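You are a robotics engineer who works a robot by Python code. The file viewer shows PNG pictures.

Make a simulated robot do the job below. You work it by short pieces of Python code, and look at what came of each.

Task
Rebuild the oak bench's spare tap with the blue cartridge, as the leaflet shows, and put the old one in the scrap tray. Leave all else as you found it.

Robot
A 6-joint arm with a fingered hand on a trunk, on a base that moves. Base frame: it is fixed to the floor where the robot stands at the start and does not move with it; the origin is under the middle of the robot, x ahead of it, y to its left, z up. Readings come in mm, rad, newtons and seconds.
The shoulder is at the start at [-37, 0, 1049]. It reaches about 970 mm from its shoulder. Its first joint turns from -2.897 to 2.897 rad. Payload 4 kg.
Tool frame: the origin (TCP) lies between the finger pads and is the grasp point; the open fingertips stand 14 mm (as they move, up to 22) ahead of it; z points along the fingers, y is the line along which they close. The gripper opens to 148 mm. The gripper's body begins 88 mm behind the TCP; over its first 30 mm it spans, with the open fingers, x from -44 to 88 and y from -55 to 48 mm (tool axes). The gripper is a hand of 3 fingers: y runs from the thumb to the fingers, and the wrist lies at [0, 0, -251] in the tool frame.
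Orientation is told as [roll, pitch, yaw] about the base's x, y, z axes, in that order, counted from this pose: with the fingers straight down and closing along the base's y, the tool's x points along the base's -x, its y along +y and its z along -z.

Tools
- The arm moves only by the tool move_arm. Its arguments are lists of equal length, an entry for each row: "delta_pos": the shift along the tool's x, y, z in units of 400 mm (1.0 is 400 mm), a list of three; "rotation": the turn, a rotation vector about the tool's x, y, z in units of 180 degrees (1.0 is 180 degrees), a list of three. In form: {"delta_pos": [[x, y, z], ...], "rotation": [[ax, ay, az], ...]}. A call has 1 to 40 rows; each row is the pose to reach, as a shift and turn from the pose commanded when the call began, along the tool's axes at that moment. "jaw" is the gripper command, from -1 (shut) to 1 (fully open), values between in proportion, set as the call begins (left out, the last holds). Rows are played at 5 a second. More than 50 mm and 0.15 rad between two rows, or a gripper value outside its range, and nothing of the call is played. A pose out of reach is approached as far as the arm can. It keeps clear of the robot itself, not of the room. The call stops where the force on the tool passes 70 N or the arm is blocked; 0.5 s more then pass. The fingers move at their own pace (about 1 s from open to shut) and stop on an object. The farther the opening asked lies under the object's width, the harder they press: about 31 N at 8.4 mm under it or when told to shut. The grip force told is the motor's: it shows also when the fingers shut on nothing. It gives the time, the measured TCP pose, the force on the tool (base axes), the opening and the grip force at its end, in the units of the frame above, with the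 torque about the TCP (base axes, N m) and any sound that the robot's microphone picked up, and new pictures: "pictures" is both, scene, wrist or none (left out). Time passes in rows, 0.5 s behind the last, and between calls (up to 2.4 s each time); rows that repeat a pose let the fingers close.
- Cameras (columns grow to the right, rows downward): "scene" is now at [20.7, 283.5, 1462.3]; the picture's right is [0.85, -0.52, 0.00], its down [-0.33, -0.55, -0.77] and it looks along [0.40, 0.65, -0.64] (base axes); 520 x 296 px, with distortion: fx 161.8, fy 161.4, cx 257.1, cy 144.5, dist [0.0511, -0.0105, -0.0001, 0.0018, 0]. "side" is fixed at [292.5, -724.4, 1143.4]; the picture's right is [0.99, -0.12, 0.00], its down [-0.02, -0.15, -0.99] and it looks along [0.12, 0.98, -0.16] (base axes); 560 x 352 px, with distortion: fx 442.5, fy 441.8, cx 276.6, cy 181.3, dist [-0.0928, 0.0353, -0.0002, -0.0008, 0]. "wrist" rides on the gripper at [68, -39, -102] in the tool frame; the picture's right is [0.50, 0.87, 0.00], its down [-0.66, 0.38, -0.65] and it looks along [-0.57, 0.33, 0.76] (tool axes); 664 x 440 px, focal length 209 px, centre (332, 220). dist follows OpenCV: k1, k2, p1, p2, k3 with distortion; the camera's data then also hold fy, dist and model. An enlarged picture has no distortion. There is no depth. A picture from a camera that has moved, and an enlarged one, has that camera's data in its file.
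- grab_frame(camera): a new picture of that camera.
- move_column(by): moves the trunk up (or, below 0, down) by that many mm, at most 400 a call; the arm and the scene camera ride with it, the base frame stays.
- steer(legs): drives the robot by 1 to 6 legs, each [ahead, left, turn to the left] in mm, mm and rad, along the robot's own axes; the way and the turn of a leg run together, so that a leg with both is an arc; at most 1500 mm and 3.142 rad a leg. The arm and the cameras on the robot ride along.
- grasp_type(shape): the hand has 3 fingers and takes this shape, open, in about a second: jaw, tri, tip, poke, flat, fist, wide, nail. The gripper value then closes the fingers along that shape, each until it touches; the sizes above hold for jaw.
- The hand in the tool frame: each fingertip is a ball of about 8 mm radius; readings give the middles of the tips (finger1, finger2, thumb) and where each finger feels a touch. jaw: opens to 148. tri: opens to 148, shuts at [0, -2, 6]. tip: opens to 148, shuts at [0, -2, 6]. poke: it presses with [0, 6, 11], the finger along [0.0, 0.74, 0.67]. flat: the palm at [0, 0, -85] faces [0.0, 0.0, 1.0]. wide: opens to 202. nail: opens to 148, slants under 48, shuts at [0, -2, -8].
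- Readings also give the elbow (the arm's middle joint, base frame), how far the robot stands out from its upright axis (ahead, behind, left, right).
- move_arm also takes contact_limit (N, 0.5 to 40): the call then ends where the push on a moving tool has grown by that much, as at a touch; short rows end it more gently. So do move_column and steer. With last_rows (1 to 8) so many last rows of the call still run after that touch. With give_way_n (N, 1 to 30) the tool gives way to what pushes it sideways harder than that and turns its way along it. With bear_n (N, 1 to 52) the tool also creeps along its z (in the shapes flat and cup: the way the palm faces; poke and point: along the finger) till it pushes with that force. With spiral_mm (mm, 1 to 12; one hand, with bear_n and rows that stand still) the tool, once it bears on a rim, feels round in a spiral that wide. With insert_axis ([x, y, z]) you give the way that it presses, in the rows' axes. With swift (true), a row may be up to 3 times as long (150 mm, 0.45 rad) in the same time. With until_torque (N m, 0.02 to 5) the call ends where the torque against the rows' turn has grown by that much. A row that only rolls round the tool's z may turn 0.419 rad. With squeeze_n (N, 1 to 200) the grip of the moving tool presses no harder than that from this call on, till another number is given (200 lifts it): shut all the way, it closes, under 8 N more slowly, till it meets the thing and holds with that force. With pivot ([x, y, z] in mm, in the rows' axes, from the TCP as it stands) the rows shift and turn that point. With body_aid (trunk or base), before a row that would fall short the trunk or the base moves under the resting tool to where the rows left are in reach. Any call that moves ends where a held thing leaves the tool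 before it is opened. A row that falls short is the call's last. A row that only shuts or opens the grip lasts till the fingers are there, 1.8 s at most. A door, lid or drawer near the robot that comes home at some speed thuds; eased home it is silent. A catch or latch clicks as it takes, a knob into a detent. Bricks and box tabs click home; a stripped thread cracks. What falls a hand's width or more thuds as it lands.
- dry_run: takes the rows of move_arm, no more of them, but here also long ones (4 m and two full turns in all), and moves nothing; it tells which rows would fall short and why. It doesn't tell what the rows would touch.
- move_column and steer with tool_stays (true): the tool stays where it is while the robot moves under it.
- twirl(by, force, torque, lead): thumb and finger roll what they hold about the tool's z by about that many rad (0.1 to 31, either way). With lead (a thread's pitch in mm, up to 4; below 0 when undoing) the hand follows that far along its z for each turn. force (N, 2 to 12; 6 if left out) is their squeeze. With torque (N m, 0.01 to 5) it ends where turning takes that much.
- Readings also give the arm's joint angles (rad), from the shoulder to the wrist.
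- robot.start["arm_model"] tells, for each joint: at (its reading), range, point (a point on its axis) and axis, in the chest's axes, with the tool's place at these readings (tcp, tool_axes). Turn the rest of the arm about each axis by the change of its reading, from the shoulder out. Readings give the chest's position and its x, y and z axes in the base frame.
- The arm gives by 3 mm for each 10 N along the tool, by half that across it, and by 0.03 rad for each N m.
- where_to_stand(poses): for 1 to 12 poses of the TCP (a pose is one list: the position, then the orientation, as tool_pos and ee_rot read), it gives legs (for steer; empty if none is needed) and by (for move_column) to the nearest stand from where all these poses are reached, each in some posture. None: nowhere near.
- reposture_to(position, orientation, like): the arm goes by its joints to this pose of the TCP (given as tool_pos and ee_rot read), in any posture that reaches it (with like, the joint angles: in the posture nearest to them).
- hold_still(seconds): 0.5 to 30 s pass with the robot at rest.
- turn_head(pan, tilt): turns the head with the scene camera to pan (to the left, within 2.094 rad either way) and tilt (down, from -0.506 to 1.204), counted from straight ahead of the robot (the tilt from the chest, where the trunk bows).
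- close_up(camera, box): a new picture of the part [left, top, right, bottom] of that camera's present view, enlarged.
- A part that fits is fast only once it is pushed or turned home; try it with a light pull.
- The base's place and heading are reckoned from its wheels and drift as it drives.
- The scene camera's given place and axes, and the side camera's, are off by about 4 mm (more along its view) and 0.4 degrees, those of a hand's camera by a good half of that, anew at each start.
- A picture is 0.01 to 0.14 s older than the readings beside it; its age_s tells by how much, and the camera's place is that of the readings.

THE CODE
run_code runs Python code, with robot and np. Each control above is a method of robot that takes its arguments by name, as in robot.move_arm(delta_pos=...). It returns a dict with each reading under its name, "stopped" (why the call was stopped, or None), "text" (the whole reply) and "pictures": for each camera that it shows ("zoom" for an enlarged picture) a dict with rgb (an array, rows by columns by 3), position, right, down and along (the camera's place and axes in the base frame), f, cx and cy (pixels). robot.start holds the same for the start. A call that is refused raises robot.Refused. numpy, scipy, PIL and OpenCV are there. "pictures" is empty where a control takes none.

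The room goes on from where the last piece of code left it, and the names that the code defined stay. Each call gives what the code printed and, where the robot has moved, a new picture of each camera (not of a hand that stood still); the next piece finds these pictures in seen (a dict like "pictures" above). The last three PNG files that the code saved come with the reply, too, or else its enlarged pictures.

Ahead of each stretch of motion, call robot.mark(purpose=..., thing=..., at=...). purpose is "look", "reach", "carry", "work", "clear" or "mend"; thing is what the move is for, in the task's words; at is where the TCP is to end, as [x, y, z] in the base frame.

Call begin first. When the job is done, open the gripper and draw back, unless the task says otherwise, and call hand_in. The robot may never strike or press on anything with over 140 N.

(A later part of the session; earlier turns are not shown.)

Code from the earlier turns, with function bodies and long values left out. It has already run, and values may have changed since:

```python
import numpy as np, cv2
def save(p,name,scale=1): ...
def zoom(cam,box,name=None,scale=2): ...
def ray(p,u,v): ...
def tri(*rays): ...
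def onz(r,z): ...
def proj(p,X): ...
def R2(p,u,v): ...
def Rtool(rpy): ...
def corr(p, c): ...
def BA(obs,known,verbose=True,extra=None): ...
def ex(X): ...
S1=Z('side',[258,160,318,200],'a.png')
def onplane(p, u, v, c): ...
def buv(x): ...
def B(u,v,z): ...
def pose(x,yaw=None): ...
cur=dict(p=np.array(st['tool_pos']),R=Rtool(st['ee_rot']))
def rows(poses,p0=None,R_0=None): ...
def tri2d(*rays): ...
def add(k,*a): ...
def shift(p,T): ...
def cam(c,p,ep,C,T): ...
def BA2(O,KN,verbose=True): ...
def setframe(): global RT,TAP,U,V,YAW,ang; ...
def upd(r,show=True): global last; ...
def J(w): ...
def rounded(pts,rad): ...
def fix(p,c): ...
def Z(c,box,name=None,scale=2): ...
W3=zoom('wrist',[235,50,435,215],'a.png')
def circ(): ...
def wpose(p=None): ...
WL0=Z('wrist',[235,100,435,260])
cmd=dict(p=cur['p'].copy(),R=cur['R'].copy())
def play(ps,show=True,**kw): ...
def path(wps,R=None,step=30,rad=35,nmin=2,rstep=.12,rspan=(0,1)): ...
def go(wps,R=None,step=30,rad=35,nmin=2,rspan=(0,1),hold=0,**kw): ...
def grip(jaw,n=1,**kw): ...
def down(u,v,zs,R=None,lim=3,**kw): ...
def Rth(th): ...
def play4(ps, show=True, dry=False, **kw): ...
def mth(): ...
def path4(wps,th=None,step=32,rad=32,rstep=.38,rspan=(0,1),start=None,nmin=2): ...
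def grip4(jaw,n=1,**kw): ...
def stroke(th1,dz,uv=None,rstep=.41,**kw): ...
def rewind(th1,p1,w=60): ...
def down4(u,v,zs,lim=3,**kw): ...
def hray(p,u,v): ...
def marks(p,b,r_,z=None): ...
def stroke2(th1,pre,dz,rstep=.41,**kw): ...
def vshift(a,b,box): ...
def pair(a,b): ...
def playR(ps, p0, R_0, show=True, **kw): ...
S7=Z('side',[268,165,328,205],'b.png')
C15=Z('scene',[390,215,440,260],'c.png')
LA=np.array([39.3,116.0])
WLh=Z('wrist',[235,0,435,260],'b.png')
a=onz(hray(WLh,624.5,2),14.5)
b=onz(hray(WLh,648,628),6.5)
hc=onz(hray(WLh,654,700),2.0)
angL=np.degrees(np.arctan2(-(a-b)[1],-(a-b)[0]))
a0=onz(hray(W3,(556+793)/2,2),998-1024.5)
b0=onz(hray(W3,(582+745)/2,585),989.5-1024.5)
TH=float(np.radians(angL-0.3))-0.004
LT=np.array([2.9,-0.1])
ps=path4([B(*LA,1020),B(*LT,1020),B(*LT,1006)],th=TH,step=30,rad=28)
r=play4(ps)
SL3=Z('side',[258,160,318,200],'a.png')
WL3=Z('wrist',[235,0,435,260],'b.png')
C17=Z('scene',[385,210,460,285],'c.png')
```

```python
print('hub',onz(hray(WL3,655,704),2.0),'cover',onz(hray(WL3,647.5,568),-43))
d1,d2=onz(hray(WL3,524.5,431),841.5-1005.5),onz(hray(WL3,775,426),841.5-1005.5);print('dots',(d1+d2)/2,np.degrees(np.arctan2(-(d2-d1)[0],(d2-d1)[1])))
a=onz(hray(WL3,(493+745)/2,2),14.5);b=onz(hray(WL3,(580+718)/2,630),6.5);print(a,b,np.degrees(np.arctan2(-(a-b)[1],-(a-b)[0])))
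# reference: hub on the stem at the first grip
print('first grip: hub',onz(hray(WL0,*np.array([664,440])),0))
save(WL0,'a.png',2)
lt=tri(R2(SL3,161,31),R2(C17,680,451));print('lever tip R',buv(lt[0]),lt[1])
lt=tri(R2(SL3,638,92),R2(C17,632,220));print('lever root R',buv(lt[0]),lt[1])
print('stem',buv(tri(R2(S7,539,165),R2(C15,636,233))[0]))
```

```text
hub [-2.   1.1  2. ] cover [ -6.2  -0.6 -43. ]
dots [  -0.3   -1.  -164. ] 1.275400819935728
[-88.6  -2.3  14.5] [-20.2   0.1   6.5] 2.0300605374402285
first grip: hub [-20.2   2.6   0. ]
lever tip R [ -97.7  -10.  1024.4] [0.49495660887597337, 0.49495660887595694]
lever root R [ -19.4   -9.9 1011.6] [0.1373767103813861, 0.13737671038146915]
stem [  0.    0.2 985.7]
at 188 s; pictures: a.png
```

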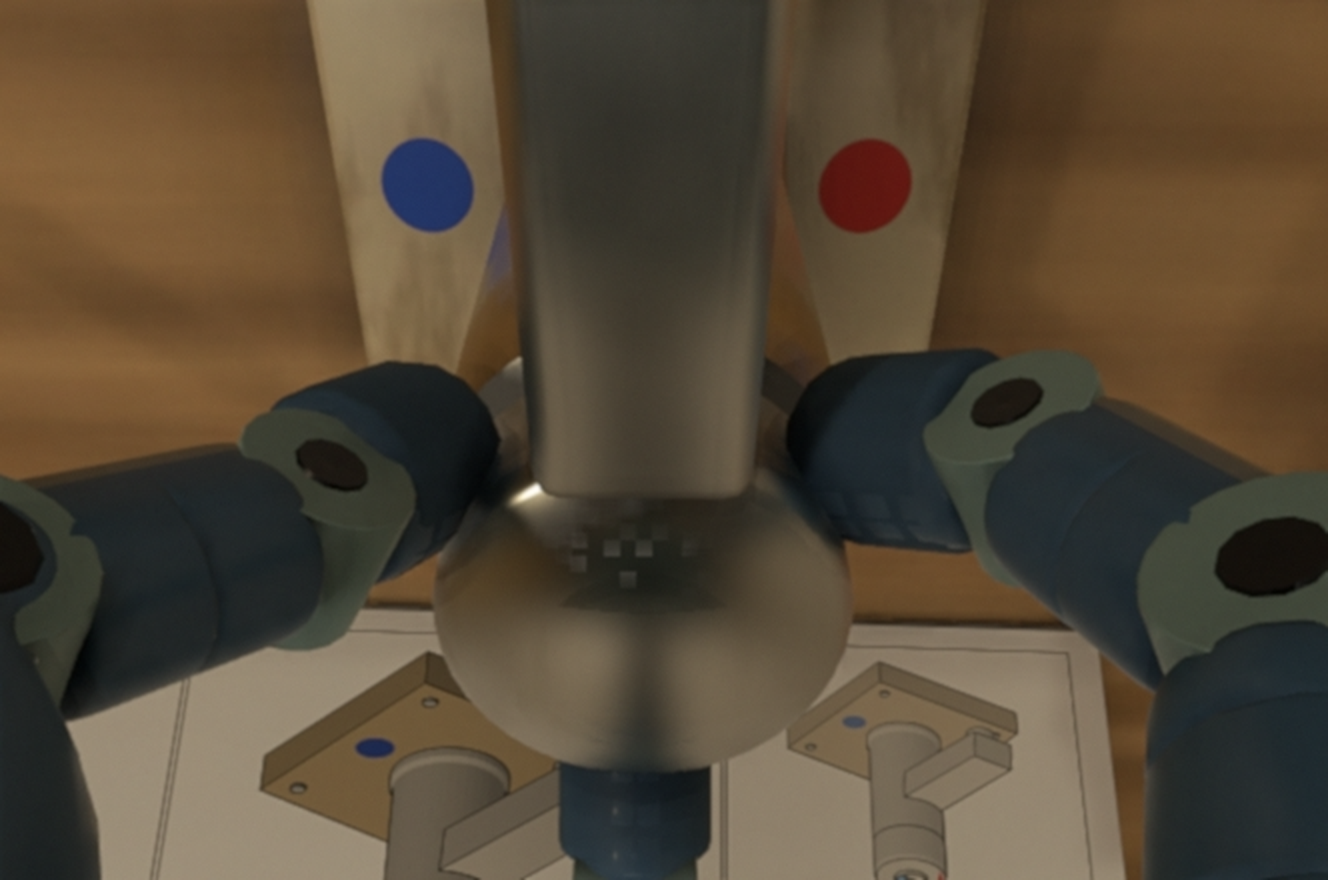

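```python
LT=np.array([2.35,-1.0])
r=down4(*LT,(1004.5,1002.5,1000.5,998,995,992,989,986.5,984.5,983,981.5),lim=5);circ()
SL4=Z('side',[258,160,318,200],'a.png')
```

```text
clock: 190.9
tool_pos: [487.3, 393.5, 984.2]
ee_rot: [0.0, 0.006, -0.153]
force: [1.6, -0.3, -1.0]
moment: [0.08, -0.02, -0.02]
grip_width: 42.3
grasp_force: 31.1
fingertips: [[24.2, 14.9, 5.2], [-24.0, 15.4, 5.1], [0.8, -26.3, 5.0]]
touch: [[20.2, 12.2, 5.0], [-19.4, 14.2, 4.6], [-0.1, -21.5, 5.5]]
joint angles: [-0.421, 0.447, 0.0, 1.354, -0.075, 1.183, -0.974]
joints allow a turn about the tool's z of: [3.84, -1.92]
heard: snap
stopped in row 11: the force on the tool changed by as much as was asked; the commanded pose now lies on the row's line, as far along as the tool got
  bench uvz [  3.1  -2.2 984.2] dyaw deg -1.2
  !! commanded pose to be re-based
  cmd uvz [  2.3  -1.  981.5] th 0.017 measured th 0.021
  cmd now [  2.3  -1.  984.2]
tips circle: tool [-0.   1.4  5.1] dia 39.5 bench [  3.8  -1.  979.1]
at 191 s; pictures: scene, wrist, side, a.png
```

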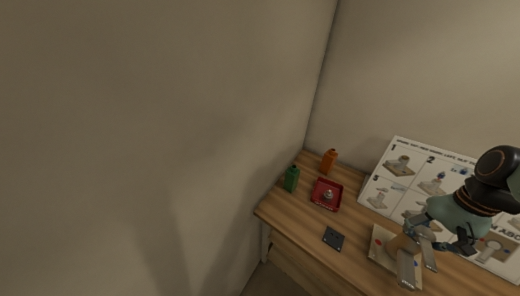

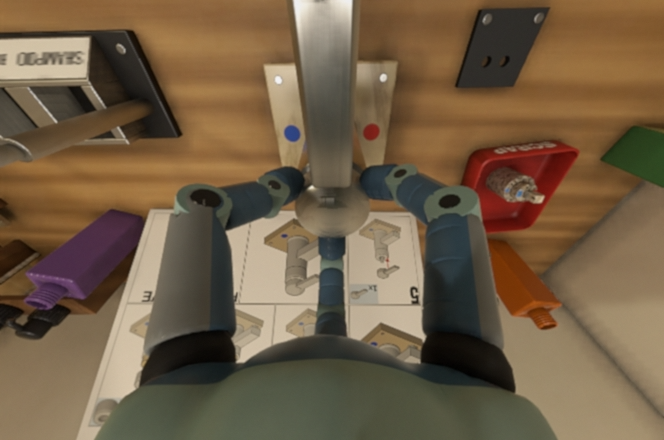

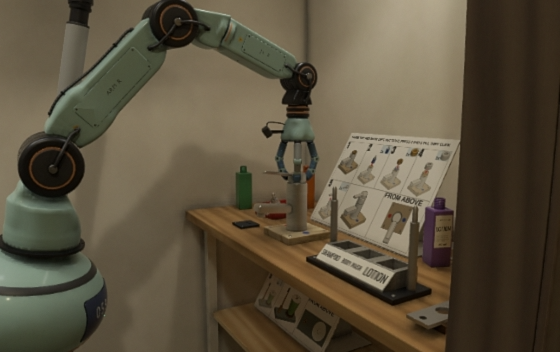

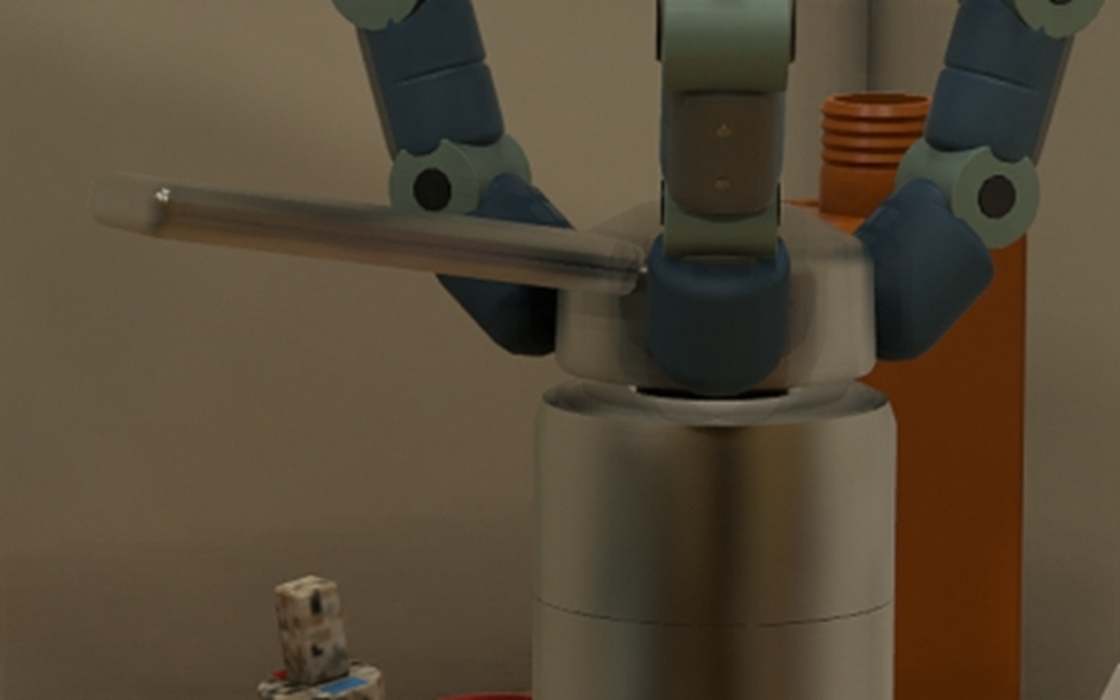

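```python
robot.mark(purpose='work',thing="spare tap's lever",at=B(*LT,985.7).tolist())
r=play4([(B(*LT,z),cmd['th']) for z in (985,985.7,985.7)])
SL5=Z('side',[258,160,318,200],'a.png')
print([np.round(vshift(S1,SL5,b),2).tolist() for b in [(282,178,315,200),(400,178,425,196),(120,92,180,140)]])
```

```text
clock: 191.5
tool_pos: [487.3, 393.5, 984.4]
ee_rot: [0.0, 0.006, -0.153]
force: [0.2, -0.3, -4.5]
moment: [0.12, -0.04, -0.02]
grip_width: 42.2
grasp_force: 30.7
fingertips: [[24.2, 14.9, 5.2], [-24.0, 15.4, 5.1], [0.8, -26.3, 5.0]]
touch: [[20.1, 13.1, 5.1], [-19.7, 14.0, 4.9], [0.0, -21.1, 4.8]]
joint angles: [-0.421, 0.447, 0.0, 1.353, -0.075, 1.185, -0.974]
joints allow a turn about the tool's z of: [3.84, -1.92]
  bench uvz [  3.1  -2.2 984.4] dyaw deg -1.2
  cmd uvz [  2.3  -1.  985.7] th 0.017 measured th 0.021
[[0.95, 0.1], [0.97, -0.2], [0.74, -7.4]]
at 192 s; pictures: scene, wrist, side, a.png
```

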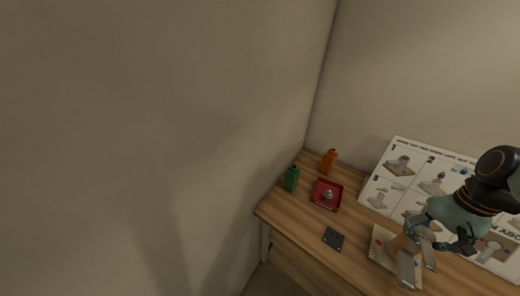

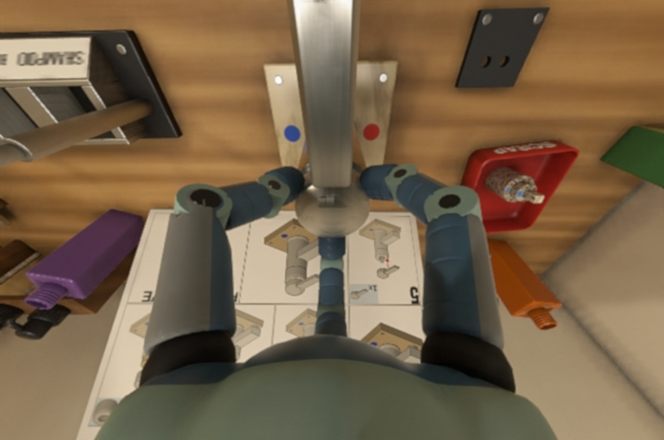

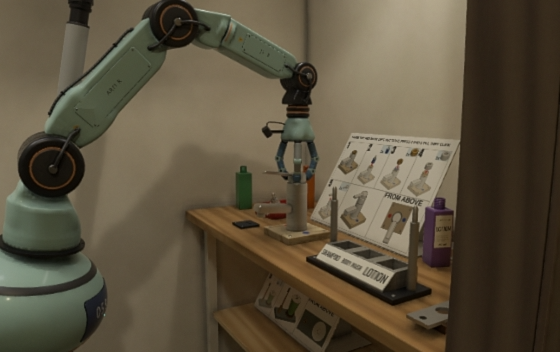

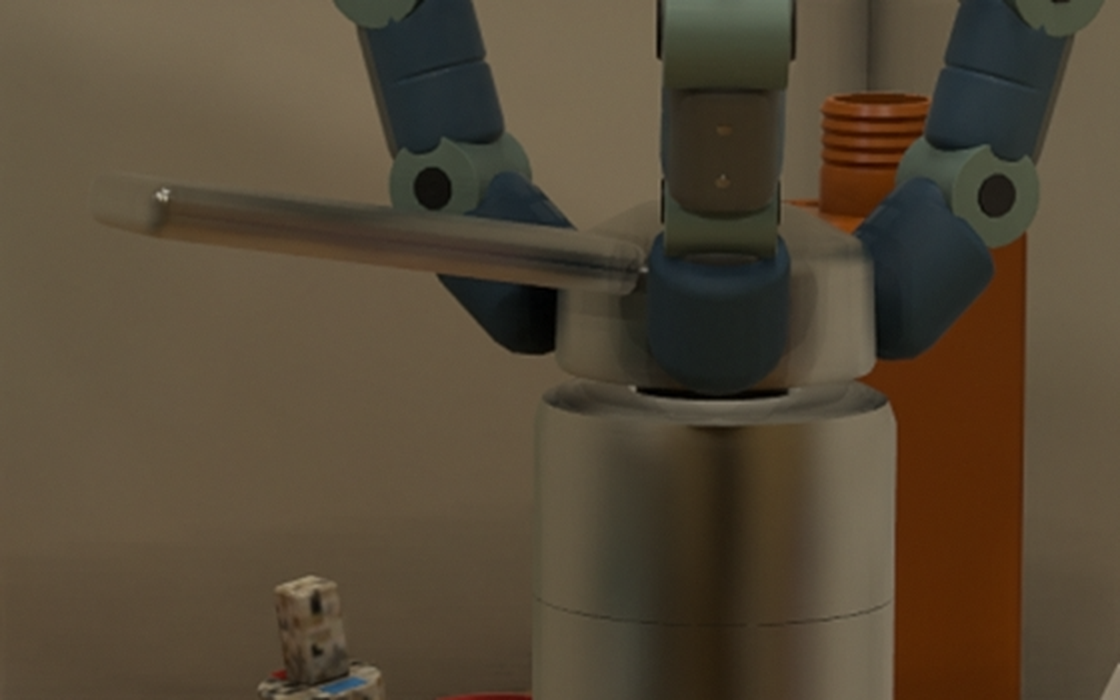

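```python
robot.mark(purpose='clear',thing="spare tap",at=B(-200,-60,1065).tolist())
ps=[(B(*LT,985),cmd['th'])]+path4([B(*LT,1065),B(-200,-60,1065)],step=38,rad=40,start=B(*LT,985))
r=play4(ps,jaw=1.0)
SE=Z('side',[250,160,340,250],'a.png');CE=Z('scene',[275,135,470,290],'b.png');WE=Z('wrist',[230,150,480,360],'c.png')
```

```text
clock: 195.4
tool_pos: [322.4, 263.4, 1065.8]
ee_rot: [-0.001, 0.005, -0.153]
force: [-0.3, 0.3, -1.3]
moment: [-0.01, -0.01, 0.0]
grip_width: 147.8
grasp_force: 0.0
fingertips: [[70.6, 41.1, 5.4], [-71.4, 41.0, 5.8], [0.6, -81.7, 5.2]]
joint angles: [-0.278, -0.14, 0.0, 1.953, -0.051, 1.161, -1.122]
joints allow a turn about the tool's z of: [4.014, -1.745]
  bench uvz [-199.   -59.5 1065.8] dyaw deg -1.2
  cmd uvz [-200.  -60. 1065.] th 0.017 measured th 0.021
at 195 s; pictures: scene, wrist, side, a.png, b.png, c.png
```

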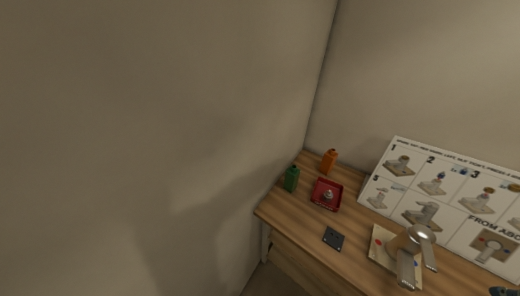

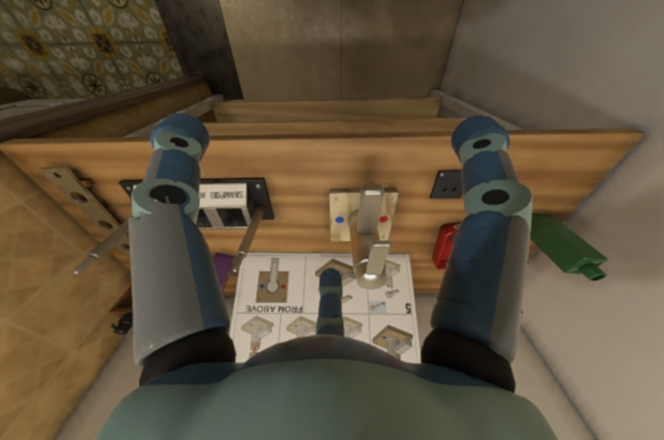

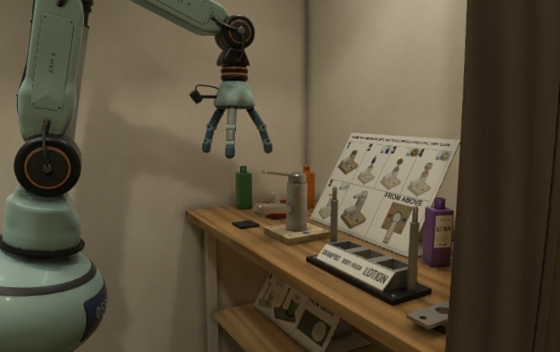

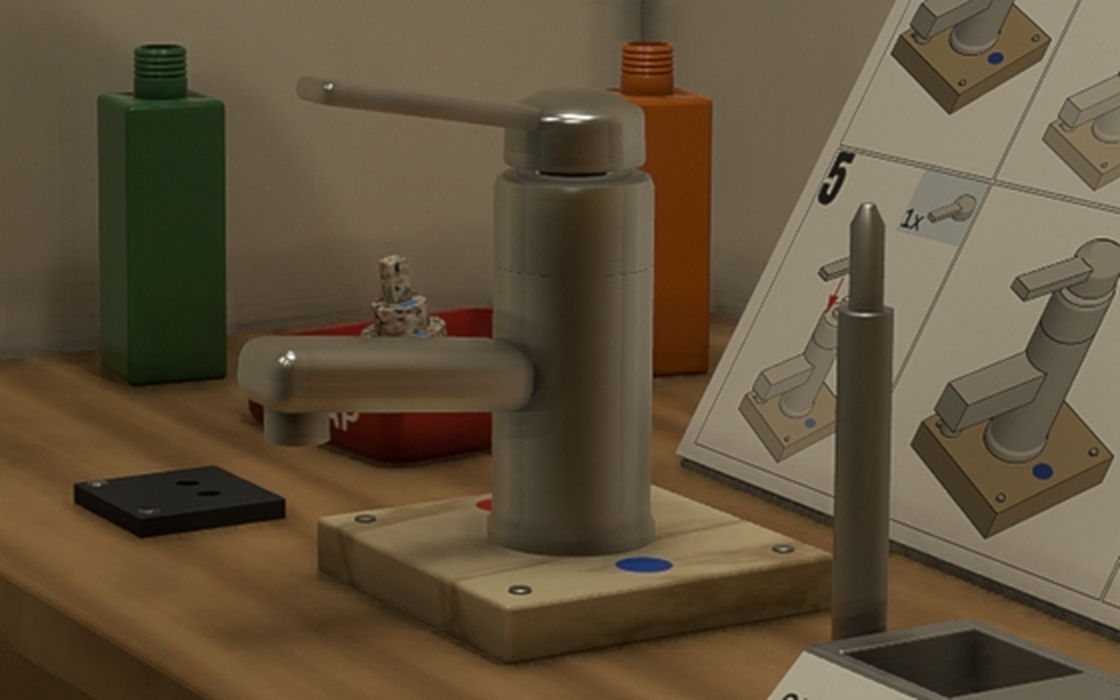

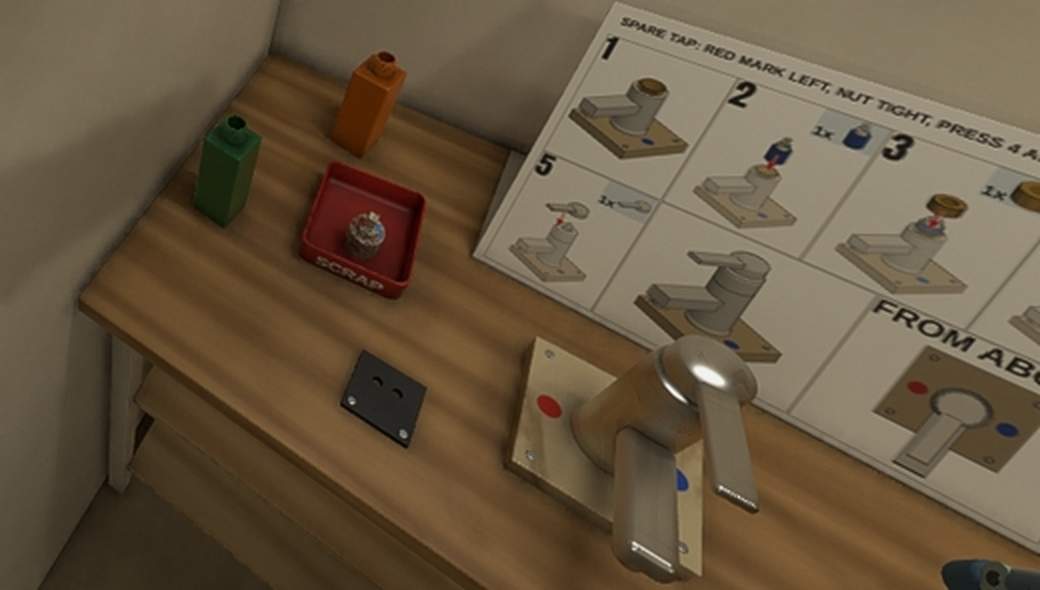

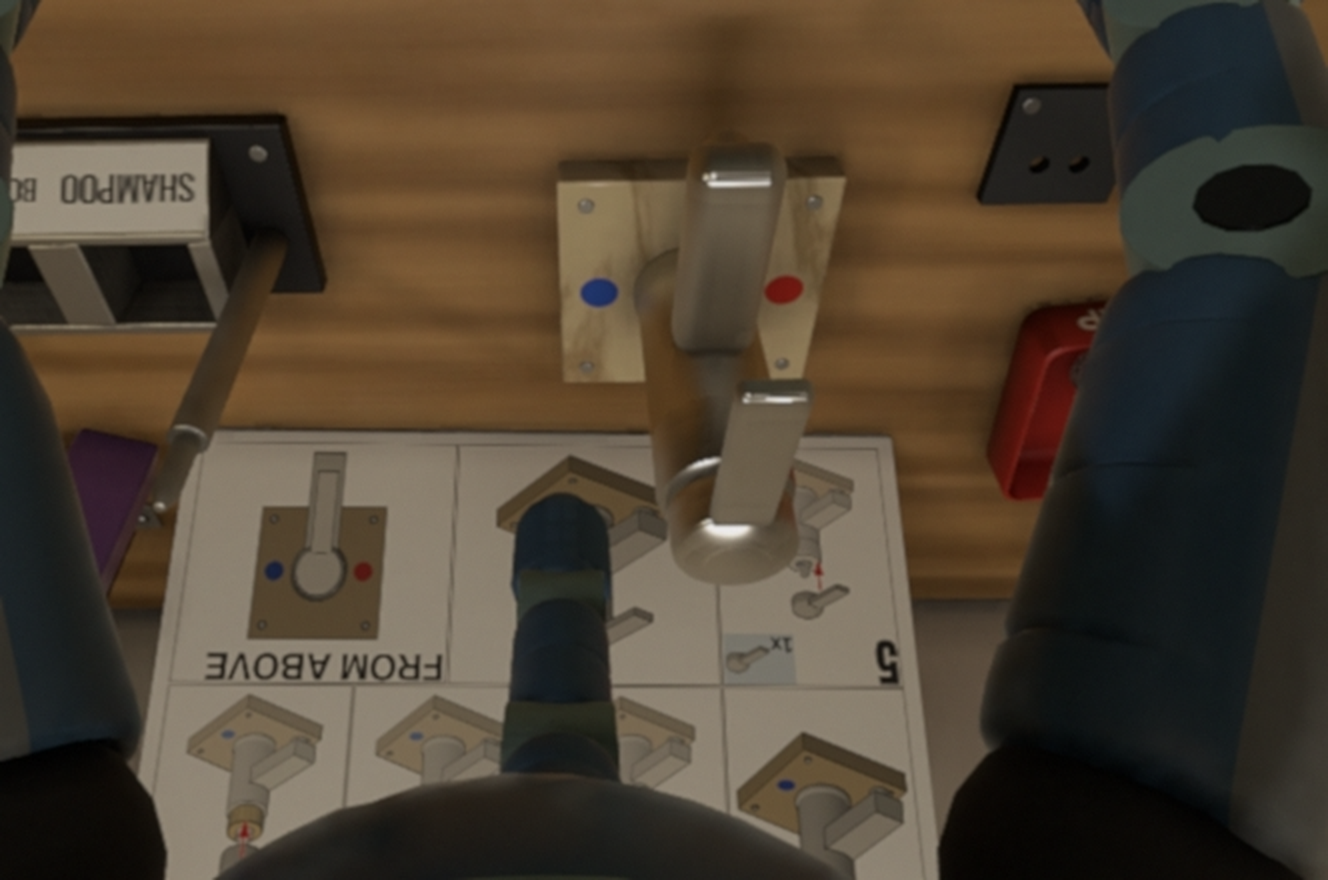

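Request:
hand_in()

```text
Handed in.
```

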